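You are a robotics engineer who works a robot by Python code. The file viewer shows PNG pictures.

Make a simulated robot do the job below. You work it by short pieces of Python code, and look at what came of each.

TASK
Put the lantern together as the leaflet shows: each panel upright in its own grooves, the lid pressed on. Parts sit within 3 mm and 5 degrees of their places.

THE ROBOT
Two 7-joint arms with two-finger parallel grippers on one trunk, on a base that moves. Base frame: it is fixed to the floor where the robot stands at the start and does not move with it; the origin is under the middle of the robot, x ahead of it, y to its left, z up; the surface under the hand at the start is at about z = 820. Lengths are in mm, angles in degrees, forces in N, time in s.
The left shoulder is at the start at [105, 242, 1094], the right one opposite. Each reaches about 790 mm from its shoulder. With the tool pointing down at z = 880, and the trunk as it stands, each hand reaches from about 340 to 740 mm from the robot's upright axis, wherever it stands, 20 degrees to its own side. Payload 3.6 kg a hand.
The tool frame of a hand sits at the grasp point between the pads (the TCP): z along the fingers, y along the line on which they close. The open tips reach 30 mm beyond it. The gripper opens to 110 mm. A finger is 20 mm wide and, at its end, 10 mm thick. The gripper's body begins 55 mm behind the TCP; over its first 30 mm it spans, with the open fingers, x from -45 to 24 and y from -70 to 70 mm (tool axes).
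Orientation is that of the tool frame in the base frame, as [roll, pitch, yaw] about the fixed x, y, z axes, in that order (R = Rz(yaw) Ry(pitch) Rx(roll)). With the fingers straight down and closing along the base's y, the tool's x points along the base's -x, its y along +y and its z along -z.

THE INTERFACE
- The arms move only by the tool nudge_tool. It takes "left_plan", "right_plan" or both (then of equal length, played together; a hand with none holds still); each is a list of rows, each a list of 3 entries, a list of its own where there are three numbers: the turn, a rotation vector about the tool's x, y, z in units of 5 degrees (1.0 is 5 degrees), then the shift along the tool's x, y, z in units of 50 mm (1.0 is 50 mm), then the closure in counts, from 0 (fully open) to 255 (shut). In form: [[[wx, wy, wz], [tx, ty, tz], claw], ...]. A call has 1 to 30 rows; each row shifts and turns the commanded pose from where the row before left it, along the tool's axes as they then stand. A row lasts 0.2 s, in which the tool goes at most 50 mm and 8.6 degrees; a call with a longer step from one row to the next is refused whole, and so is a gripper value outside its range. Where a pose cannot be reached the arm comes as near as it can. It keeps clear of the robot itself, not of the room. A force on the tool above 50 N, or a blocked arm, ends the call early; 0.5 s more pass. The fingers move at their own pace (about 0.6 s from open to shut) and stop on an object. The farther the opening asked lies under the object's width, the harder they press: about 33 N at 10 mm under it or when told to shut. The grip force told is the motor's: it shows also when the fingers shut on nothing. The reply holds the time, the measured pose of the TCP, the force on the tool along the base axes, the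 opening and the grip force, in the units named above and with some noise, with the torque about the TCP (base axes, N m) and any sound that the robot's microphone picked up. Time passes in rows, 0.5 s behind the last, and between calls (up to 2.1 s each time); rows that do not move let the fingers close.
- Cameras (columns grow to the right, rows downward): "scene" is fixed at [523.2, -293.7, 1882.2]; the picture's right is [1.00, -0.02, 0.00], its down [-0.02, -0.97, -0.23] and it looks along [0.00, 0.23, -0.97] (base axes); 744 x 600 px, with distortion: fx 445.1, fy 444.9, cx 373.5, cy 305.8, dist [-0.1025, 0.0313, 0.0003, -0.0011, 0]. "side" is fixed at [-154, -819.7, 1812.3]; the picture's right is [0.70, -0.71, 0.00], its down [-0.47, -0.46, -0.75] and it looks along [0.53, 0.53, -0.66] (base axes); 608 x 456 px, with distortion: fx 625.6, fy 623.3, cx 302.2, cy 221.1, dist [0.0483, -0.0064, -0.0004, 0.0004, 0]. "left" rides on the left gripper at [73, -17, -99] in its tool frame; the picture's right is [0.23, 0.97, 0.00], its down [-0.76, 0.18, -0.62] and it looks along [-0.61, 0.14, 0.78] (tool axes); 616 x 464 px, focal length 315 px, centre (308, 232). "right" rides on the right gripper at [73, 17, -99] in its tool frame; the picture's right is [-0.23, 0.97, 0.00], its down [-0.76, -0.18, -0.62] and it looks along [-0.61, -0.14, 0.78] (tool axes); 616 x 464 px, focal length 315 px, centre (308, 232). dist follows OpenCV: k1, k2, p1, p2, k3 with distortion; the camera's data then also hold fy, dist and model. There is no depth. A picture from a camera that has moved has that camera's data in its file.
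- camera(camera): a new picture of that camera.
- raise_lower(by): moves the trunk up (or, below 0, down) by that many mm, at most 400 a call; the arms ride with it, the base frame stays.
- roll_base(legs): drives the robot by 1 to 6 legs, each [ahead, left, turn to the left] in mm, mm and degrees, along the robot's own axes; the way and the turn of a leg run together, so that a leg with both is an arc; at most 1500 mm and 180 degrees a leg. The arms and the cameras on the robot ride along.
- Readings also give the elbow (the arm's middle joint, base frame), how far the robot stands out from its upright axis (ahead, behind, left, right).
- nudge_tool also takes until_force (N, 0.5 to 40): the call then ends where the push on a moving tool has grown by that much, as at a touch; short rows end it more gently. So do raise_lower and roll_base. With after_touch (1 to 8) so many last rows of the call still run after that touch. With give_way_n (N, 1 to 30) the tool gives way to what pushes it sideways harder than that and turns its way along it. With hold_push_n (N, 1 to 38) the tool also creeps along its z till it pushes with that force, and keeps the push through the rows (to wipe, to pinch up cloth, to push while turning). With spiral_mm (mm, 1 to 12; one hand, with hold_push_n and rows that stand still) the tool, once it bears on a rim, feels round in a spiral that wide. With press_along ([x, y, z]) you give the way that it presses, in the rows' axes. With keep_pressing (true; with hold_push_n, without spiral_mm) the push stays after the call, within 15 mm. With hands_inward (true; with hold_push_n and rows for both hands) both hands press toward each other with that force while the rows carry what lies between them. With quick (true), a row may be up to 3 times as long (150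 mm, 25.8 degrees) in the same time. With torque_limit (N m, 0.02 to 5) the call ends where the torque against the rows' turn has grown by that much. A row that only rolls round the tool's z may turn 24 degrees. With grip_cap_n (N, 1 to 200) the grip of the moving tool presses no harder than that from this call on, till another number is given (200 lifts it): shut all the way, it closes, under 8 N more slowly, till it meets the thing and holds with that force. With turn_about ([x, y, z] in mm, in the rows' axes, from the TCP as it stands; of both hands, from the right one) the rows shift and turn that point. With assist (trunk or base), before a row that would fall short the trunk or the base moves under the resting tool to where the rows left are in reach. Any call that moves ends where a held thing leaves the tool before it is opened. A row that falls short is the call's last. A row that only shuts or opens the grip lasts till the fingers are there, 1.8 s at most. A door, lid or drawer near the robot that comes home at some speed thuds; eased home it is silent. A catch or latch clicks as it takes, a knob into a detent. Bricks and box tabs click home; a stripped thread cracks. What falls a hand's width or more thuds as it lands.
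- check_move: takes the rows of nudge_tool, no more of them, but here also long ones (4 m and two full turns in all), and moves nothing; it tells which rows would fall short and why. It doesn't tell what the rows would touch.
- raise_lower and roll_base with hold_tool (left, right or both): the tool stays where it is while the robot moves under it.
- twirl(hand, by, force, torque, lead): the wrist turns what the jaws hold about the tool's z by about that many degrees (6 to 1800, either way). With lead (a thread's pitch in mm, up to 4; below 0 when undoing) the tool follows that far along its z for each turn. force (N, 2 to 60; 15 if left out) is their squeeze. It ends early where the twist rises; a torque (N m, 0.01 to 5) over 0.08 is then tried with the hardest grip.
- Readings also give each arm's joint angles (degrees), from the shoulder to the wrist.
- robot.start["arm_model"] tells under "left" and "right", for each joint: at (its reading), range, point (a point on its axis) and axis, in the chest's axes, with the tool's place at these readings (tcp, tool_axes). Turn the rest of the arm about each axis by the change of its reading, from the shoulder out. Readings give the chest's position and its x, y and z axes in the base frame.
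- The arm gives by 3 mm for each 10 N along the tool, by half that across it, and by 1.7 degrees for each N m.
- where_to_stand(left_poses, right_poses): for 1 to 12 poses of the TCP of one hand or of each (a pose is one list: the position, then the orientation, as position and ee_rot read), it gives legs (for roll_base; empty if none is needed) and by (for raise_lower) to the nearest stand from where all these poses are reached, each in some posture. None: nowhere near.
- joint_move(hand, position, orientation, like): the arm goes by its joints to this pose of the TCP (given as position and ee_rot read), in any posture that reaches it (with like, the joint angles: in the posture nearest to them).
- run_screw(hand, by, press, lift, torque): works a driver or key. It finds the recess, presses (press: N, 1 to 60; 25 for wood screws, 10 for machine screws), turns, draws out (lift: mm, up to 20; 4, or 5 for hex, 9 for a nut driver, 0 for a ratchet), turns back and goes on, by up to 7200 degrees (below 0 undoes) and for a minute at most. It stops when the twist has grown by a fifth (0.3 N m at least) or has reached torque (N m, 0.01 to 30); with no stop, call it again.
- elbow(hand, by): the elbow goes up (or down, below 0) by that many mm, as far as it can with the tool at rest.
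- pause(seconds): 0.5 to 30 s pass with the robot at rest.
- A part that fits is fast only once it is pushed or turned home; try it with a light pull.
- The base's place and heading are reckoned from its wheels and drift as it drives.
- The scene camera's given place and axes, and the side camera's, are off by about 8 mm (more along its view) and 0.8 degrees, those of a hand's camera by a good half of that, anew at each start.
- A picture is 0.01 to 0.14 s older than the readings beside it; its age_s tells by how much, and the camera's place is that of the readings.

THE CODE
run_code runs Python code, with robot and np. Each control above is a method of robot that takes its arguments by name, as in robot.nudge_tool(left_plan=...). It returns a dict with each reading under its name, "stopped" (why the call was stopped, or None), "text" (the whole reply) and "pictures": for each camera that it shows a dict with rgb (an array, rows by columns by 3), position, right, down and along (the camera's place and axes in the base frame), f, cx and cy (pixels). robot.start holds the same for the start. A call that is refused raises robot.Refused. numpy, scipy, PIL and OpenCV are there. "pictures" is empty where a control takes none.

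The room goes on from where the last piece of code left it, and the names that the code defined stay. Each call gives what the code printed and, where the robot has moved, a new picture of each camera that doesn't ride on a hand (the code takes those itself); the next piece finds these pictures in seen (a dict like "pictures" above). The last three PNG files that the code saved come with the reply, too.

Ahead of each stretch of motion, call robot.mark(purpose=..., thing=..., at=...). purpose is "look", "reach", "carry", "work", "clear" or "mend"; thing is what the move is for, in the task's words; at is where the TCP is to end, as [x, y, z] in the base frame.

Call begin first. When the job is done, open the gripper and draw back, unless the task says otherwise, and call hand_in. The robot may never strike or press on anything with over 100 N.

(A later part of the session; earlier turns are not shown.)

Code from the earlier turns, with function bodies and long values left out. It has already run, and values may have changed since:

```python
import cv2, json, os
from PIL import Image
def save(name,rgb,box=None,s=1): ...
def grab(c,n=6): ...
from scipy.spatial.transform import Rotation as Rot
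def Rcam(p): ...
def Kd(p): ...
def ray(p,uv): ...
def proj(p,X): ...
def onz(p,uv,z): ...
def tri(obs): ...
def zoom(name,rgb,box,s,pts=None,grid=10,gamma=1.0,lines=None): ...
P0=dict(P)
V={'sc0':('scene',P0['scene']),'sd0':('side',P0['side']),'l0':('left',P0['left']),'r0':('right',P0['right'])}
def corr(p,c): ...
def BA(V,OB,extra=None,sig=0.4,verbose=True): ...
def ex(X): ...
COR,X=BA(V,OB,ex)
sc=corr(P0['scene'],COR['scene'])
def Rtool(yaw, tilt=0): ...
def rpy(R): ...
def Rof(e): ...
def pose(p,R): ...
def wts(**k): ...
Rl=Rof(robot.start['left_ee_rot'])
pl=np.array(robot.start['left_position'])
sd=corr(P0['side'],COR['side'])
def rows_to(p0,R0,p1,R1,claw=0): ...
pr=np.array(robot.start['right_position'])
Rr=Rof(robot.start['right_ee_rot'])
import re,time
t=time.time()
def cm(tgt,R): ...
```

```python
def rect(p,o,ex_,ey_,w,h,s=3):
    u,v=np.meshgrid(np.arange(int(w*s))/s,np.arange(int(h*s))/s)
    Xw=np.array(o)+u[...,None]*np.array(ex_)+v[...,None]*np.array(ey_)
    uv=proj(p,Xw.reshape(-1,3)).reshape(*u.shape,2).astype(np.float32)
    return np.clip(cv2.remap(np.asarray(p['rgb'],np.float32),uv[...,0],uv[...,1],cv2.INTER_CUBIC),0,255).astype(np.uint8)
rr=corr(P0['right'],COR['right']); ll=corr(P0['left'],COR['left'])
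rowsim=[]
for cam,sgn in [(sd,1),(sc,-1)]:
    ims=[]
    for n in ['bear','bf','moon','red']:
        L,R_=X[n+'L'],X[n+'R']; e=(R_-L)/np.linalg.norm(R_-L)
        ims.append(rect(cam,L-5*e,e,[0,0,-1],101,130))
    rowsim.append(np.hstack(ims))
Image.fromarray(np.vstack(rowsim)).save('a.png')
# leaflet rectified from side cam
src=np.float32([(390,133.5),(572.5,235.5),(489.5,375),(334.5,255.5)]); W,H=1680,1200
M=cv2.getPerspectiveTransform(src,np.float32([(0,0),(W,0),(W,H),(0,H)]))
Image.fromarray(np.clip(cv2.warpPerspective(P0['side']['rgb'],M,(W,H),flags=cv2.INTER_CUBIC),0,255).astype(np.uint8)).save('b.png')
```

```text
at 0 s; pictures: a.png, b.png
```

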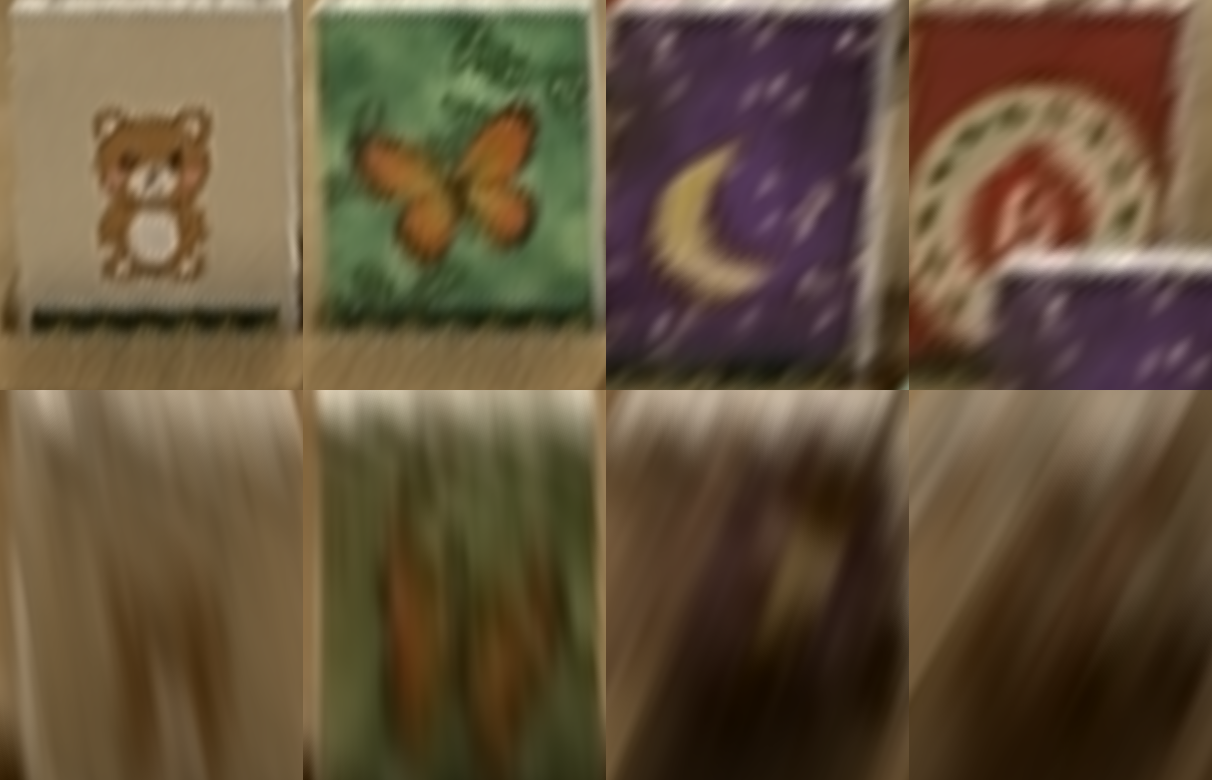

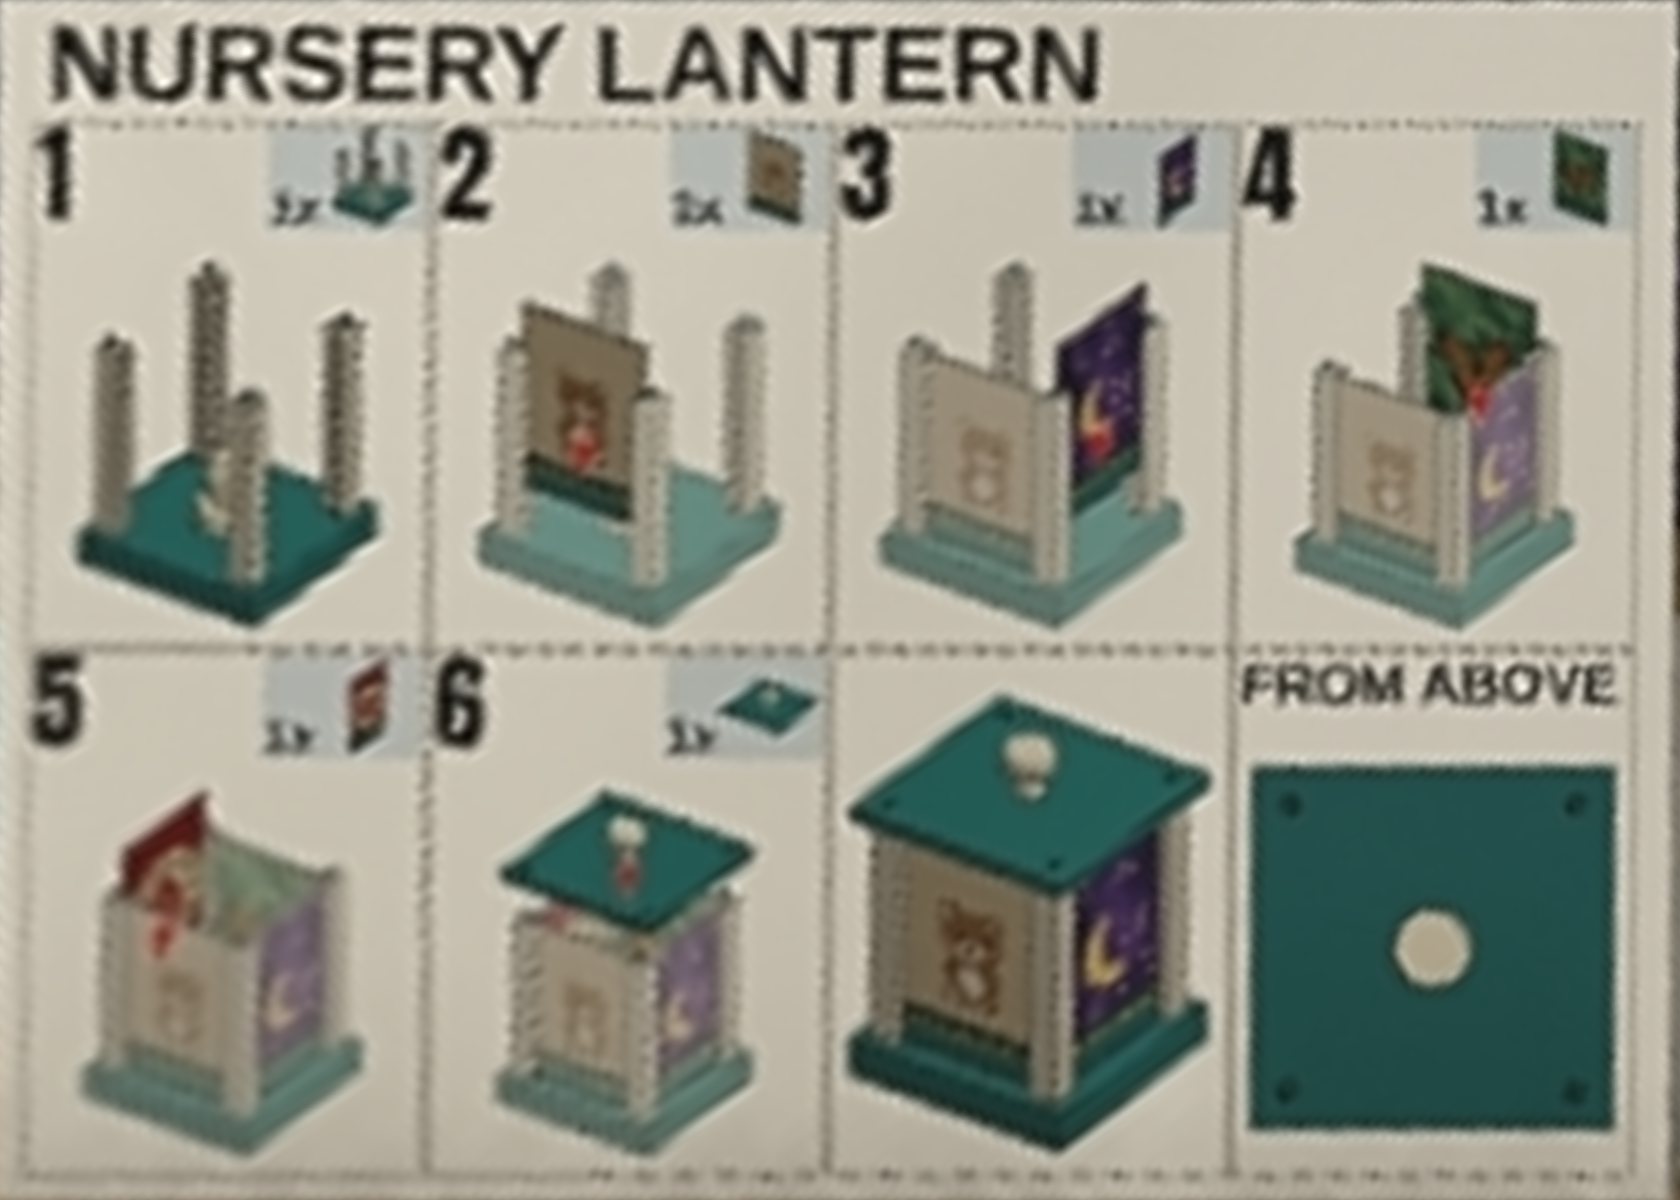

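```python
AM=robot.start['arm_model']
def fk(h,q,full=False):
    m=AM[h]; R=np.eye(3); t=np.zeros(3); pts=[];axs=[]
    for i in range(7):
        a=np.array(m['axis'][i]);a/=np.linalg.norm(a); p=np.array(m['point'][i])
        pts.append(R@p+t);axs.append(R@a)
        Ri=Rot.from_rotvec(a*np.radians(q[i]-m['at'][i])).as_matrix()
        t=R@(p-Ri@p)+t; R=R@Ri
    P_=R@np.array(m['tcp'])+t; RR=R@np.array(m['tool_axes']).T
    return (P_,RR,np.array(pts),np.array(axs)) if full else (P_,RR)
def ik(h,p,R,q0,it=60,mid=0.02):
    q=np.array(q0,float); rg=np.array(AM[h]['range'])
    for k in range(it):
        P_,RR,pts,axs=fk(h,q,True)
        e=np.r_[(p-P_)/300,Rot.from_matrix(R@RR.T).as_rotvec()]
        if np.linalg.norm(e)<1e-3 and k>0: break
        J=np.vstack([np.cross(axs,P_-pts).T/300,axs.T])
        u=(q-rg.mean(1))/(np.diff(rg)[:,0]/2); W=np.diag(1/(1+20*np.abs(u)**8))
        Ji=W@J.T@np.linalg.inv(J@W@J.T+1e-3*np.eye(6))
        dq=Ji@e+(np.eye(7)-Ji@J)@(-mid*u**5*5)
        dq*=min(1,.3/np.abs(dq).max()); q=np.clip(q+np.degrees(dq),rg[:,0],rg[:,1])
    return q,np.linalg.norm(e[:3])*300,np.degrees(np.linalg.norm(e[3:]))
def chest_model(x0,y0,hd,h):
    k=max(0,1-h/190); Rz=Rot.from_euler('z',hd,degrees=True).as_matrix()
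    return np.array([x0,y0,0])+Rz@np.array([84*k,0,1098.6+h]),Rz@Rot.from_euler('y',13.77*k,degrees=True).as_matrix()
C0=np.array(robot.start['chest position']);RC0=np.array(robot.start['chest axes']).T
q0=AM['right']['at']
for e in (2,60,105,130,144):
    q=list(q0);q[3]=e; pts=fk('right',q,True)[2]; print(e,np.linalg.norm(pts[5]-pts[1]).round())
SEQ=[('bear',(412,-470,1010),85),('bear',(412,-470,945),85),('up',(412,-470,1110),85),('front',(679,-40,1110),85),('front',(679,-40,965),85),('up',(679,-40,1030),85),
('moon',(419,105,1030),85),('moon',(419,105,945),85),('up',(419,105,1110),85),('right',(724,-94,1110),175),('right',(724,-94,965),175),('up',(724,-94,1030),175),
('bf',(373,-335,1030),85),('bf',(373,-335,945),85),('up',(373,-335,1110),85),('back',(778,-49,1110),85),('back',(778,-49,965),85),('up',(778,-49,1030),85),
('red',(479,230,1030),85),('red',(479,230,945),85),('up',(479,230,1110),85),('left',(733,5,1110),175),('left',(733,5,965),175),('up',(733,5,1030),175),
('lid',(325,-122,950),90),('lid',(325,-122,860),90),('up',(325,-122,1030),90),('top',(729,-44,1040),85),('top',(729,-44,1005),85)]
def trial(st,verbose=False):
    c,Rc=chest_model(*st); q=np.array(q0); p=c+Rc@np.array(AM['right']['tcp']); yaw=180+st[2]; bad=[]
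    for nm,t,y in SEQ:
        n=int(max(np.linalg.norm(np.array(t)-p)/60,abs(y-yaw)/15))+1
        for s in np.arange(1,n+1)/n:
            q,e,a=ik('right',Rc.T@(p+s*(np.array(t)-p)-c),Rc.T@Rtool(yaw+s*(y-yaw)),q,25)
        p=np.array(t,float);yaw=y
        el=c+Rc@fk('right',q,True)[2][3]
        if verbose: print(nm,t,q.round(),round(e,1),round(a,1),'elbow',el.round())
        if e>1.5 or a>1: bad.append((nm,round(e)))
    return bad
for st in [(70,0,45,200),(70,0,45,150),(70,0,35,100),(70,50,40,200),(70,75,35,200),(0,0,45,0),(70,0,55,200)]:
    print(st,trial(st))
```

```text
2 601.0
60 549.0
105 412.0
130 307.0
144 242.0
(70, 0, 45, 200) [('up', 15), ('bf', 23), ('up', 33), ('back', 37), ('back', 66), ('up', 30), ('red', 141), ('red', 185), ('up', 111), ('left', 59), ('left', 50), ('up', 62), ('lid', 119), ('lid', 166), ('up', 273)]
(70, 0, 45, 150) [('up', 54), ('bf', 26), ('up', 20), ('back', 39), ('back', 29), ('up', 35), ('red', 109), ('red', 146), ('up', 92), ('left', 54), ('left', 59), ('up', 58), ('lid', 210), ('lid', 57), ('up', 277)]
(70, 0, 35, 100) [('bear', 52), ('up', 111), ('bf', 49), ('bf', 45), ('up', 19), ('red', 95), ('red', 121), ('up', 93), ('lid', 294), ('lid', 125), ('up', 195)]
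(70, 50, 40, 200) [('moon', 63), ('up', 14), ('back', 38), ('back', 79), ('up', 33), ('red', 126), ('red', 171), ('up', 98), ('left', 61), ('left', 54), ('up', 65), ('lid', 85), ('lid', 49), ('up', 256)]
(70, 75, 35, 200) [('moon', 68), ('right', 19), ('up', 37), ('back', 51), ('back', 104), ('up', 43), ('red', 132), ('red', 177), ('up', 106), ('left', 71), ('left', 75), ('up', 80), ('lid', 74), ('lid', 37), ('up', 211)]
(0, 0, 45, 0) [('bear', 79), ('bear', 95), ('up', 73), ('right', 2), ('bf', 75), ('bf', 99), ('up', 71), ('lid', 123), ('lid', 230), ('up', 85)]
(70, 0, 55, 200) [('up', 24), ('bf', 2), ('up', 13), ('back', 9), ('back', 13), ('red', 86), ('red', 131), ('up', 57), ('left', 37), ('left', 10), ('up', 24), ('lid', 111), ('lid', 80), ('up', 314)]
at 0 s; pictures: none, as the robot has not moved
```

```python
def axr(a,deg): 
    return Rot.from_rotvec(np.multiply.outer(np.radians(deg),a)).as_matrix()
def dec3(R,a1,a2,a3):
    # R = r(a1,t1) r(a2,t2) r(a3,t3); R: (n,3,3) -> (2,n,3) deg
    v=R@a3; A=a1@a3; B=a1@np.cross(a2,a3); c=v@a1
    ph=np.arctan2(B,A); d=np.arccos(np.clip(c/np.hypot(A,B),-1,1)); out=[]
    for t2 in (ph+d,ph-d):
        R2=axr(a2,np.degrees(t2)); w=R2@a3
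        wp=w-np.outer(w@a1,a1); vp=v-np.outer(v@a1,a1)
        t1=np.arctan2(np.cross(wp,vp)@a1,(wp*vp).sum(1))
        R3=np.swapaxes(axr(a1,np.degrees(t1))@R2,1,2)@R
        u=R3@a2; t3=np.arctan2(np.cross(a2,u)@a3,u@a2)
        out.append(np.degrees(np.stack([t1,t2,t3],1)))
    return np.array(out)
def aik(h,p,R,n=72):
    m=AM[h]; A=np.array(m['axis']);A/=np.linalg.norm(A,axis=1)[:,None]; Pt=np.array(m['point']); at=np.array(m['at']); rg=np.array(m['range'])
    S,E,W=Pt[1],Pt[3],Pt[5]; T0=np.array(m['tool_axes']).T
    u_,s_,vt_=np.linalg.svd(T0);T0=u_@vt_
    Wd=p+R@T0.T@(W-np.array(m['tcp'])); d=np.linalg.norm(Wd-S)
    qs=np.linspace(18,144,127); Ws=axr(A[3],qs-at[3])@(W-E)+E; ds=np.linalg.norm(Ws-S,axis=1)
    if d>ds.max() or d<ds.min(): return np.zeros((0,7)),np.zeros((0,3)),d
    q4=np.interp(-d,-ds,qs); R4=axr(A[3],q4-at[3]); w=R4@(W-E)+E-S; w/=np.linalg.norm(w); u=(Wd-S)/d
    ax=np.cross(w,u); Ra=Rot.from_rotvec(ax/np.linalg.norm(ax)*np.arccos(w@u)).as_matrix()
    Rs=axr(u,np.arange(n)*360/n)@Ra
    sh=dec3(Rs,*A[:3]); wr=dec3(np.swapaxes(Rs@R4,1,2)@R@T0.T,*A[4:])
    Q=np.concatenate([np.c_[a+at[:3],np.full(n,q4),b+at[4:]] for a in sh for b in wr]); El=np.tile(Rs@(E-S)+S,(4,1))
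    Q=(Q-rg.mean(1)+180)%360-180+rg.mean(1)
    ok=((Q>=rg[:,0])&(Q<=rg[:,1])).all(1)
    return Q[ok],El[ok],d
def show(st,seq,h='right',sign=1):
    c,Rc=chest_model(*st); rg=np.array(AM[h]['range'])
    for nm,t,y in seq:
        Q,El,d=aik(h,Rc.T@(np.array(t)-c),Rc.T@(Rtool(*y) if isinstance(y,tuple) else Rtool(y)))
        k=(Q[:,5]*sign>0); Q=Q[k];El=El[k]
        if len(Q)==0: print(nm,t,y,'NONE d',round(d)); continue
        mg=np.minimum(Q-rg[:,0],rg[:,1]-Q)[:,[0,1,2,4,5,6]].min(1); i=mg.argmax()
        print(nm,t,y,'d',round(d),'n',len(Q),'best',Q[i].round().astype(int),'mg',mg[i].round(),'el',(c+Rc@El[i]).round().astype(int))
Q,El,d=aik('right',np.array(AM['right']['tcp']),np.array(AM['right']['tool_axes']).T); print(Q.round()[:12],d)
show((70,0,45,200),SEQ)
```

```text
[[ 146.   30.  -92.  106.  -92.  122. -144.]
 [ 141.   30.  -87.  106.  -97.  127. -145.]
 [ 137.   30.  -81.  106. -103.  132. -145.]
 [ 133.   29.  -76.  106. -109.  138. -146.]
 [ 129.   28.  -71.  106. -115.  144. -148.]
 [ 125.   27.  -66.  106. -122.  150. -150.]
 [ 121.   25.  -61.  106. -130.  157. -153.]
 [  90.  -22.   -8.  106. -144. -161.  -99.]
 [ 167.   25. -118.  106.  -67.  100. -148.]
 [ 163.   27. -113.  106.  -71.  104. -147.]
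 [ 159.   28. -108.  106.  -76.  108. -146.]
 [ 155.   29. -103.  106.  -81.  113. -145.]] 409.86730705839466
bear (412, -470, 1010) 85 d 364 n 64 best [128  59  92 117  86   5 134] mg 38.0 el [ 531 -279 1382]
bear (412, -470, 945) 85 d 386 n 78 best [113  65 110 112  92  19 135] mg 37.0 el [ 534 -295 1331]
up (412, -470, 1110) 85 d 350 n 43 best [ 84  51  92 120  53 116 129] mg 43.0 el [ 561 -222 1279]
front (679, -40, 1110) 85 d 440 n 53 best [ 103   75 -105   97 -120  104  -70] mg 42.0 el [ 537 -292 1314]
front (679, -40, 965) 85 d 463 n 70 best [  79   71 -102   91 -115   73  -60] mg 45.0 el [ 545 -271 1268]
up (679, -40, 1030) 85 d 447 n 62 best [  84   74  -97   95 -119   90  -65] mg 45.0 el [ 540 -286 1283]
moon (419, 105, 1030) 85 d 319 n 19 best [  93   45 -110  127 -124   84   13] mg 37.0 el [ 567 -130 1303]
moon (419, 105, 945) 85 d 350 n 23 best [  83   42 -115  120 -131   73   22] mg 32.0 el [ 562 -116 1255]
up (419, 105, 1110) 85 d 310 n 22 best [ 101   47 -102  129 -116   97    2] mg 45.0 el [ 565 -142 1337]
right (724, -94, 1110) 175 d 474 n 60 best [114   2 119  88  43  67 147] mg 25.0 el [ 484   22 1413]
right (724, -94, 965) 175 d 495 n 73 best [  89   73 -117   81 -103   65 -145] mg 27.0 el [ 543 -279 1284]
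up (724, -94, 1030) 175 d 480 n 69 best [ 102   76 -119   86 -109   81 -147] mg 25.0 el [ 535 -297 1305]
bf (373, -335, 1030) 85 NONE d 228
bf (373, -335, 945) 85 d 269 n 72 best [137  62 110 138 128  19 106] mg 33.0 el [ 522 -298 1380]
up (373, -335, 1110) 85 NONE d 214
back (778, -49, 1110) 85 d 535 n 57 best [  96   65  -99   66 -119  105  -88] mg 45.0 el [ 558 -236 1311]
back (778, -49, 965) 85 d 553 n 54 best [  73   60  -92   58 -111   80  -84] mg 53.0 el [ 558 -214 1245]
up (778, -49, 1030) 85 d 540 n 63 best [  86   63 -100   64 -111   89  -84] mg 47.0 el [ 559 -228 1283]
red (479, 230, 1030) 85 d 454 n 21 best [  87   29 -101   93 -120   91  -16] mg 44.0 el [ 547  -45 1281]
red (479, 230, 945) 85 d 477 n 33 best [  81   26 -107   87 -119   75   -9] mg 40.0 el [ 537  -32 1243]
up (479, 230, 1110) 85 d 448 n 18 best [  96   30  -98   95 -117  101  -23] mg 47.0 el [ 548  -50 1324]
left (733, 5, 1110) 175 d 505 n 46 best [ 110   61 -121   77 -105   93 -145] mg 26.0 el [ 558 -221 1345]
left (733, 5, 965) 175 d 525 n 52 best [  88   57 -116   70  -99   66 -142] mg 30.0 el [ 565 -196 1279]
up (733, 5, 1030) 175 d 511 n 63 best [  96   60 -115   75 -105   81 -143] mg 29.0 el [ 563 -213 1306]
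lid (325, -122, 950) 90 NONE d 177
lid (325, -122, 860) 90 d 261 n 14 best [ -48   -3    8  140  147  112 -102] mg 17.0 el [  95 -297 1068]
up (325, -122, 1030) 90 NONE d 111
top (729, -44, 1040) 85 d 493 n 64 best [  84   70  -95   82 -118   93  -75] mg 46.0 el [ 549 -264 1283]
top (729, -44, 1005) 85 d 499 n 71 best [  76   69  -90   80 -118   87  -74] mg 46.0 el [ 549 -260 1265]
at 0 s; pictures: none, as the robot has not moved
```

```python
KEY=[('bear',(412,-470,945),85),('bearup',(412,-470,1000),85),('front',(679,-40,1110),85),('front',(679,-40,965),85),
('moon',(419,105,945),85),('moonup',(419,105,1000),85),('right',(724,-94,1110),175),('right',(724,-94,965),175),
('bf',(373,-335,945),85),('bfup',(373,-335,1000),85),('back',(778,-49,1110),85),('back',(778,-49,965),85),
('red',(479,230,945),85),('left',(733,5,1110),175),('left',(733,5,965),175),
('lid',(325,-122,860),90),('lidup',(335,-122,920),90),('top',(729,-44,1005),85)]
def score(st,seq=KEY):
    c,Rc=chest_model(*st); rg=np.array(AM['right']['range']); out=[]
    for nm,t,y in seq:
        Q,El,d=aik('right',Rc.T@(np.array(t)-c),Rc.T@Rtool(y),36)
        k=(Q[:,5]>0)&(Q[:,2]<0)&(Q[:,4]<0); Q=Q[k]
        out.append(-1 if len(Q)==0 else np.minimum(Q-rg[:,0],rg[:,1]-Q).min(1).max())
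    return np.array(out)
res=[]
for y0 in (0,40,75,110):
  for hd in (25,30,35,40,45,55):
    for h in (100,150,200,250,300):
        s=score((70,y0,hd,h)); res.append((s.min(),np.delete(s,[15,16]).min(),(70,y0,hd,h),s))
print([k[0] for k in KEY])
for r_ in sorted(res,key=lambda r:-r[0])[:8]: print(r_[2],r_[3].round().astype(int))
print()
for r_ in sorted(res,key=lambda r:-r[1])[:8]: print(r_[2],r_[3].round().astype(int))
for y in (0,75,150,225,300):
    print(y,wts(right_poses=[pose([820,y,1000],Rtool(85))]).replace('\n',' '))
print(wts(right_poses=[pose(KEY[i][1],Rtool(KEY[i][2])) for i in (0,2,4,6,8,9,10,11,12,14,15,17)]))
print(wts(right_poses=[pose(KEY[i][1],Rtool(KEY[i][2])) for i in (0,2,4,6,8,9,10,11,12,14,17)]))
```

```text
['bear', 'bearup', 'front', 'front', 'moon', 'moonup', 'right', 'right', 'bf', 'bfup', 'back', 'back', 'red', 'left', 'left', 'lid', 'lidup', 'top']
(70, 0, 25, 100) [13  8 42 43 26 25 15 23 -1 -1 40 44 27 16 24 -1 -1 45]
(70, 0, 25, 150) [23 15 41 41 34 31 15 21 -1 -1 28 20 25 15 19  1 -1 48]
(70, 0, 25, 200) [31 24 43 47 35 37 15 17  7  1 -1 -1 21 13 -1  3  3 45]
(70, 0, 25, 250) [37 30 43 49 31 35 17 14 14  6 -1 -1 18 14 -1  3  5 37]
(70, 0, 25, 300) [44 36 45 46 31 31 17  7  3 13 -1 -1 12 13 -1 10  4 20]
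(70, 0, 30, 100) [10  0 40 42 22 20 16 24 -1 -1 38 44 35 19 27 -1 -1 44]
(70, 0, 30, 150) [20 10 40 41 29 26 18 23 -1 -1 43 41 32 19 24 -1 -1 47]
(70, 0, 30, 200) [30 20 42 47 33 33 18 21  6 -1 33 -1 29 18 19 -1 -1 45]

(70, 75, 35, 250) [26 28 45 44 24 20 17 18 22 15 46 33 38 22 21 -1 -1 51]
(70, 110, 35, 250) [17 27 43 47 21 15 14 15 25 21 45 35 37 20 20 -1 -1 50]
(70, 75, 40, 250) [12 22 43 47 22 15 16 20 13 16 45 45 37 23 24 -1 -1 50]
(70, 110, 40, 250) [11 18 40 51 18 11 13 16 12 20 42 46 36 20 23 -1 -1 48]
(70, 75, 40, 200) [21 18 42 43 16 11 13 20 16 11 43 50 40 20 25 -1 -1 49]
(70, 110, 30, 200) [32 24 45 45 19 14 10 14 21 16 44 33 39 16 18 -1 -1 47]
(70, 40, 40, 250) [18 26 45 44 24 21 19 22 14 10 46 42 38 24 26 -1 -1 51]
(70, 75, 35, 200) [29 21 44 45 20 15 15 19 16 10 45 44 41 20 23 -1 -1 46]
0 legs: [[75.0, 75.0, 0.0], [0.0, 0.0, 60.0]] by: 100.0
75 legs: [[75.0, 75.0, 0.0], [0.0, 0.0, 60.0]] by: 100.0
150 legs: [[75.0, 150.0, 0.0], [0.0, 0.0, 60.0]] by: 100.0
225 legs: [[75.0, 150.0, 0.0], [0.0, 0.0, 60.0]] by: 100.0
300 legs: [[75.0, 150.0, 0.0], [0.0, 0.0, 90.0]] by: 0.0
legs: [[75.0, 0.0, 0.0], [0.0, 0.0, 60.0]]
by: 200.0
legs: [[75.0, 0.0, 0.0], [0.0, 0.0, 60.0]]
by: 200.0
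at 0 s; pictures: scene, side
```

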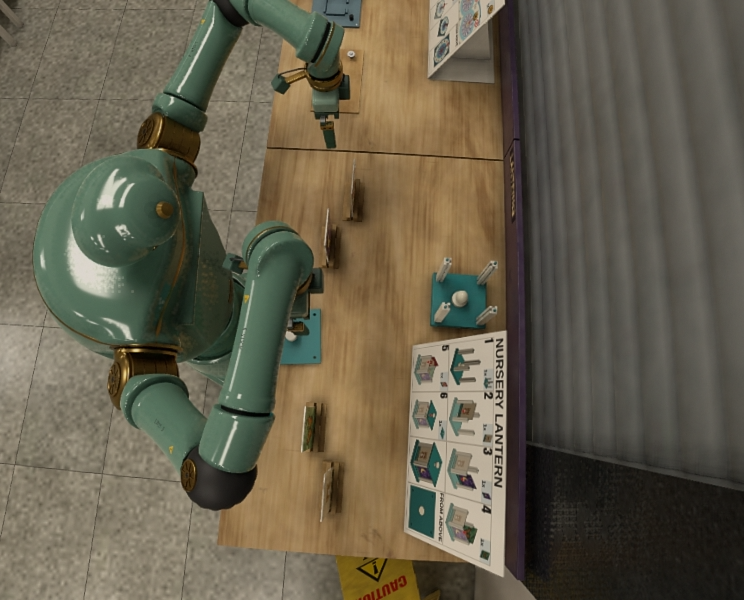

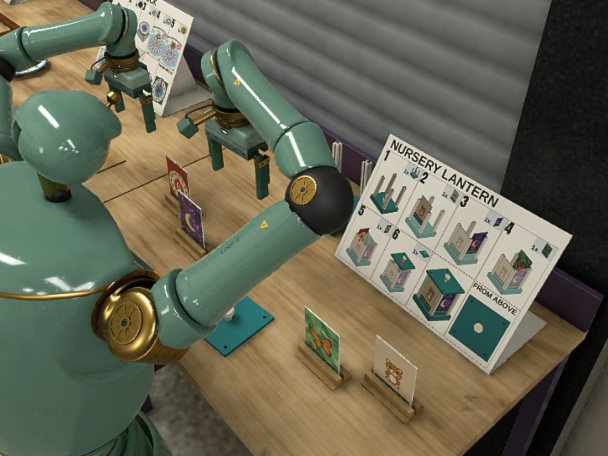

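```python
from scipy.interpolate import CubicSpline, PchipInterpolator
from scipy.spatial.transform import Slerp
for i in range(3):
    p=robot.camera(camera='right')['pictures']['right']; print(p['position'],p['along'])
print(Rr.T@(P0['right']['position']-pr), Rl.T@(P0['left']['position']-pl))
ST=dict(robot.start)
def cur(h='right'): return np.array(ST[h+'_position'],float),Rof(ST[h+'_ee_rot'])
def claw(w): return float(np.clip(255*(1-w/110),0,255))
def mkrows(p0,R0,wps,R1=None,w0=None,w1=None,v=38,om=6.5,r=45,ease=True,rspan=(0,1),wspan=(0,1),n=None):
    """flowing path through waypoints (corners rounded by r), turning to R1, jaws w0->w1 (mm)"""
    pts=[np.array(p0,float)]+[np.array(w,float) for w in wps]; path=[pts[0]]
    for i in range(1,len(pts)-1):
        a,b,c=pts[i-1],pts[i],pts[i+1]; ri=r[i-1] if np.ndim(r) else r
        la,lc=np.linalg.norm(a-b),np.linalg.norm(c-b)
        A=b+(a-b)*min(ri/la,.5 if i>1 else 1); C=b+(c-b)*min(ri/lc,.5 if i<len(pts)-2 else 1)
        path+=[(1-t)**2*A+2*t*(1-t)*b+t*t*C for t in np.linspace(0,1,15)]
    path=np.array(path+[pts[-1]]); s=np.r_[0,np.cumsum(np.linalg.norm(np.diff(path,axis=0),axis=1)+1e-9)]
    R1=R0 if R1 is None else R1; rv=Rot.from_matrix(R0.T@R1).as_rotvec(degrees=True)
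    if n is None: n=int(np.ceil(max(s[-1]/v,np.linalg.norm(rv)/om/(rspan[1]-rspan[0]),1)))+(2 if ease and s[-1]>30 else 0)
    sp=np.ones(n)
    if ease and n>=5: sp[[0,-1]]=.35; sp[[1,-2]]=.75
    elif ease and n>=3: sp[[0,-1]]=.6
    u=np.cumsum(sp)/sp.sum(); rows=[];pp,RR=pts[0],R0
    f=lambda t,sp_:float(np.clip((t-sp_[0])/(sp_[1]-sp_[0]),0,1))
    for t in u:
        q=np.array([np.interp(t*s[-1],s,path[:,k]) for k in range(3)]); Rq=R0@Rot.from_rotvec(rv*f(t,rspan),degrees=True).as_matrix()
        rows.append([[float(a) for a in Rot.from_matrix(RR.T@Rq).as_rotvec(degrees=True)/5],[float(a) for a in RR.T@(q-pp)/50],int(round(claw(w0+(w1-w0)*f(t,wspan))))]); pp,RR=q,Rq
    return rows
def brief(r):
    print({k:r[k] for k in r if k.startswith('right') or k in('time','stopped','sound') or 'sound' in k or 'chest' in k or 'heading' in k})
def do(rows,**k):
    global LAST
    r=robot.nudge_tool(right_plan=rows,**k); LAST=r; ST.update({a:b for a,b in r.items() if a!='pictures'}); brief(r)
    ex_=[l for l in r['text'].split('\n') if l.split(':')[0] not in robot.start and l.split(':')[0] not in('left_position',)]
    if ex_: print(ex_)
    return r
def pan(n,X=None):
    X=X or globals()['X']; L,R_=X[n+'L'],X[n+'R']; d=(L-R_); return (L+R_)/2,np.degrees(np.arctan2(d[1],d[0]))
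c,yw=pan('bear'); e=np.array([np.cos(np.radians(yw)),np.sin(np.radians(yw)),0])
tgt=c-8*e+[0,0,60]
rows=mkrows(*cur(),[(408,-400,1075),tgt],Rtool(yw),110,36,r=80)
print(len(rows),tgt,yw,robot.check_move(right_plan=rows)['text'])
```

```text
[ 326.1  -85.4 1252. ] [ 0.6064 -0.1422 -0.7824]
[ 326.1  -85.4 1252. ] [ 0.6064 -0.1422 -0.7824]
[ 326.1  -85.4 1252. ] [ 0.6064 -0.1422 -0.7824]
[ 71.96779123  18.         -96.0745389 ] [ 73.42938425 -16.77186716 -98.2       ]
17 [ 411.73904205 -477.74970475 1013.78915808] 85.06831606134925 every row is in reach
at 0 s; pictures: scene, side
```

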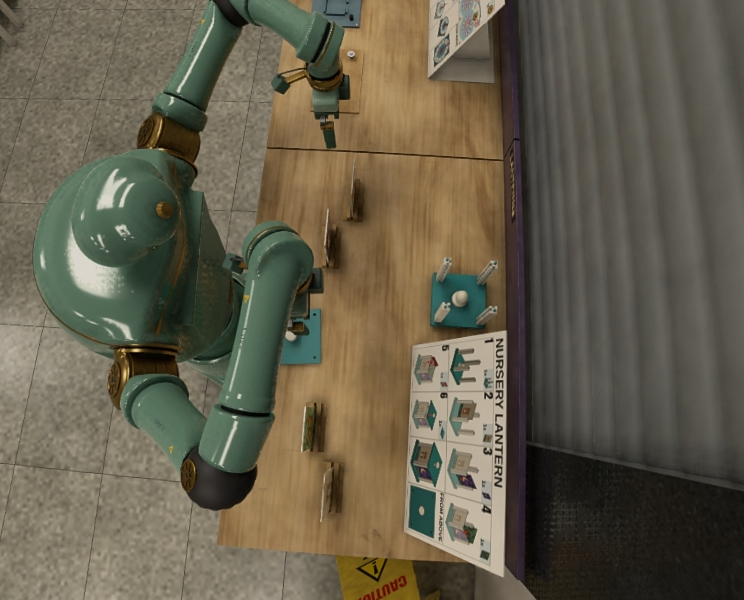

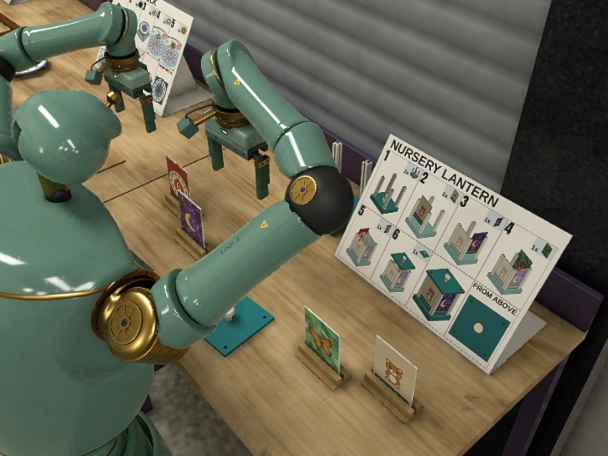

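```python
robot.mark(purpose='reach',thing='bear panel',at=[float(v) for v in tgt])
r=do(rows)
def snap(name,n=6):
    p=grab('right',n); p['tcp'],p['Rt']=cur(); V[name]=('right',p)
    print('cam in tool',(p['Rt'].T@(p['position']-p['tcp'])).round(2),Rot.from_matrix(p['Rt'].T@Rcam(p)).as_rotvec(degrees=True).round(2)); return p
P0['right']['tcp'],P0['right']['Rt']=pr,Rr
print(Rot.from_matrix(Rr.T@Rcam(P0['right'])).as_rotvec(degrees=True).round(2))
p=snap('r1'); print(r['text'])
q=corr(p,COR['right'])
zoom('a.png',p['rgb'],(0,0,616,464),2,pts=proj(q,[X['bearL'],X['bearR']]),grid=20)
```

```text
{'stopped': None, 'time': 4.2, 'right_position': [411.5, -476.8, 1012.3], 'right_ee_rot': [-179.8, 0.0, 85.4], 'right_wrist_force': [-0.2, -0.3, 0.3], 'right_ft_torque': [-0.02, 0.01, 0.03], 'right_gripper_width': 36.0, 'right_finger_force': 0.1, 'right_joint angles': [148.0, 86.7, -115.8, 107.7, -133.0, 136.1, -114.7], 'right_elbow': [146.1, -552.5, 1117.4], "right joints allow a turn about the tool's z of": [280.0, -60.0], 'robot x, y, heading': [1.9, -2.4, 0.1], 'chest position': [85.4, -0.1, 1098.6], 'chest axes': [[0.9713, 0.0, -0.238], [0.0, 1.0, 0.0001], [0.238, -0.0001, 0.9713]]}
["right joints allow a turn about the tool's z of: [280.0, -60.0]"]
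[-27.44 -34.61  98.74]
cam in tool [ 73.12  18.15 -97.76] [-27.42 -34.5   98.95]
time: 4.2
left_position: [437.2, 303.4, 1088.1]
left_ee_rot: [180.0, 0.0, -179.9]
left_wrist_force: [-0.7, -1.0, 0.0]
left_ft_torque: [-0.02, 0.01, -0.02]
left_gripper_width: 109.9
left_finger_force: 0.1
left_joint angles: [138.7, 61.9, -97.3, 111.7, 164.0, -133.8, 101.8]
left_elbow: [246.7, 504.4, 1189.7]
right_position: [411.5, -476.8, 1012.3]
right_ee_rot: [-179.8, 0.0, 85.4]
right_wrist_force: [-0.2, -0.3, 0.3]
right_ft_torque: [-0.02, 0.01, 0.03]
right_gripper_width: 36.0
right_finger_force: 0.1
right_joint angles: [148.0, 86.7, -115.8, 107.7, -133.0, 136.1, -114.7]
right_elbow: [146.1, -552.5, 1117.4]
right joints allow a turn about the tool's z of: [280.0, -60.0]
trunk travel left (down, up): [-212.0, 551.0]
robot x, y, heading: [1.9, -2.4, 0.1]
stands out: [493.0, 274.0, 571.0, 613.0]
chest position: [85.4, -0.1, 1098.6]
chest axes: [[0.9713, 0.0, -0.238], [0.0, 1.0, 0.0001], [0.238, -0.0001, 0.9713]]
at 4 s; pictures: scene, side, a.png
```

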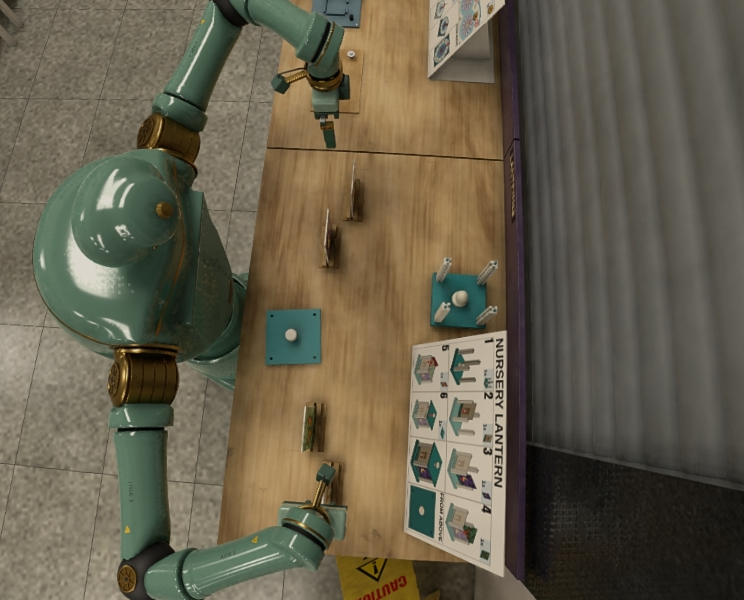

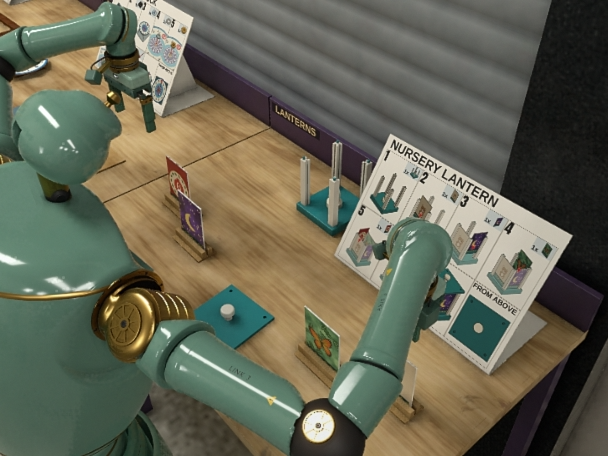

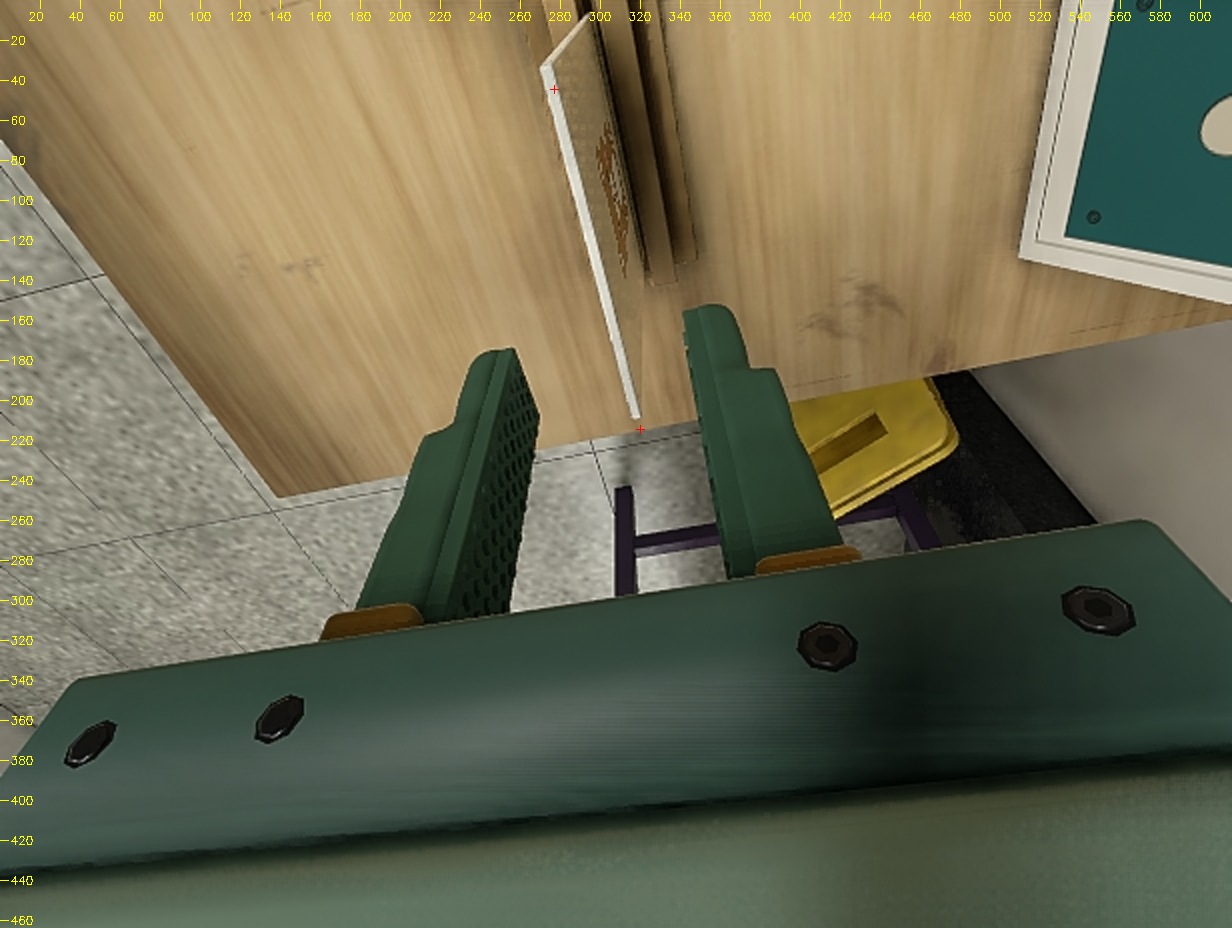

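```python
P1={c:grab(c,8) for c in ('scene','side')}
p2=grab('right',6); print(p2['position'],p['position'],p2['along'],p['along'])
a=zoom(None,p['rgb'],(225,0,385,230),5)
b=zoom(None,P0['right']['rgb'],(150,175,220,255),7); c_=zoom(None,P0['right']['rgb'],(410,120,480,204),7)
Image.fromarray(np.hstack([a,np.vstack([b,c_,np.zeros((a.shape[0]-b.shape[0]-c_.shape[0],b.shape[1],3),np.uint8)])])).save('a.png')
zoom('b.png',P1['side']['rgb'],(285,130,385,245),10,grid=5)
a=zoom(None,P1['side']['rgb'],(185,275,285,360),8,grid=5); b=zoom(None,P1['scene']['rgb'],(255,295,335,380),8,grid=5)
Image.fromarray(np.hstack([a,b])).save('c.png')
```

```text
[ 435.8 -405.4 1110. ] [ 435.8 -405.4 1110. ] [-0.1929 -0.5928 -0.782 ] [-0.1929 -0.5928 -0.782 ]
at 4 s; pictures: a.png, b.png, c.png
```

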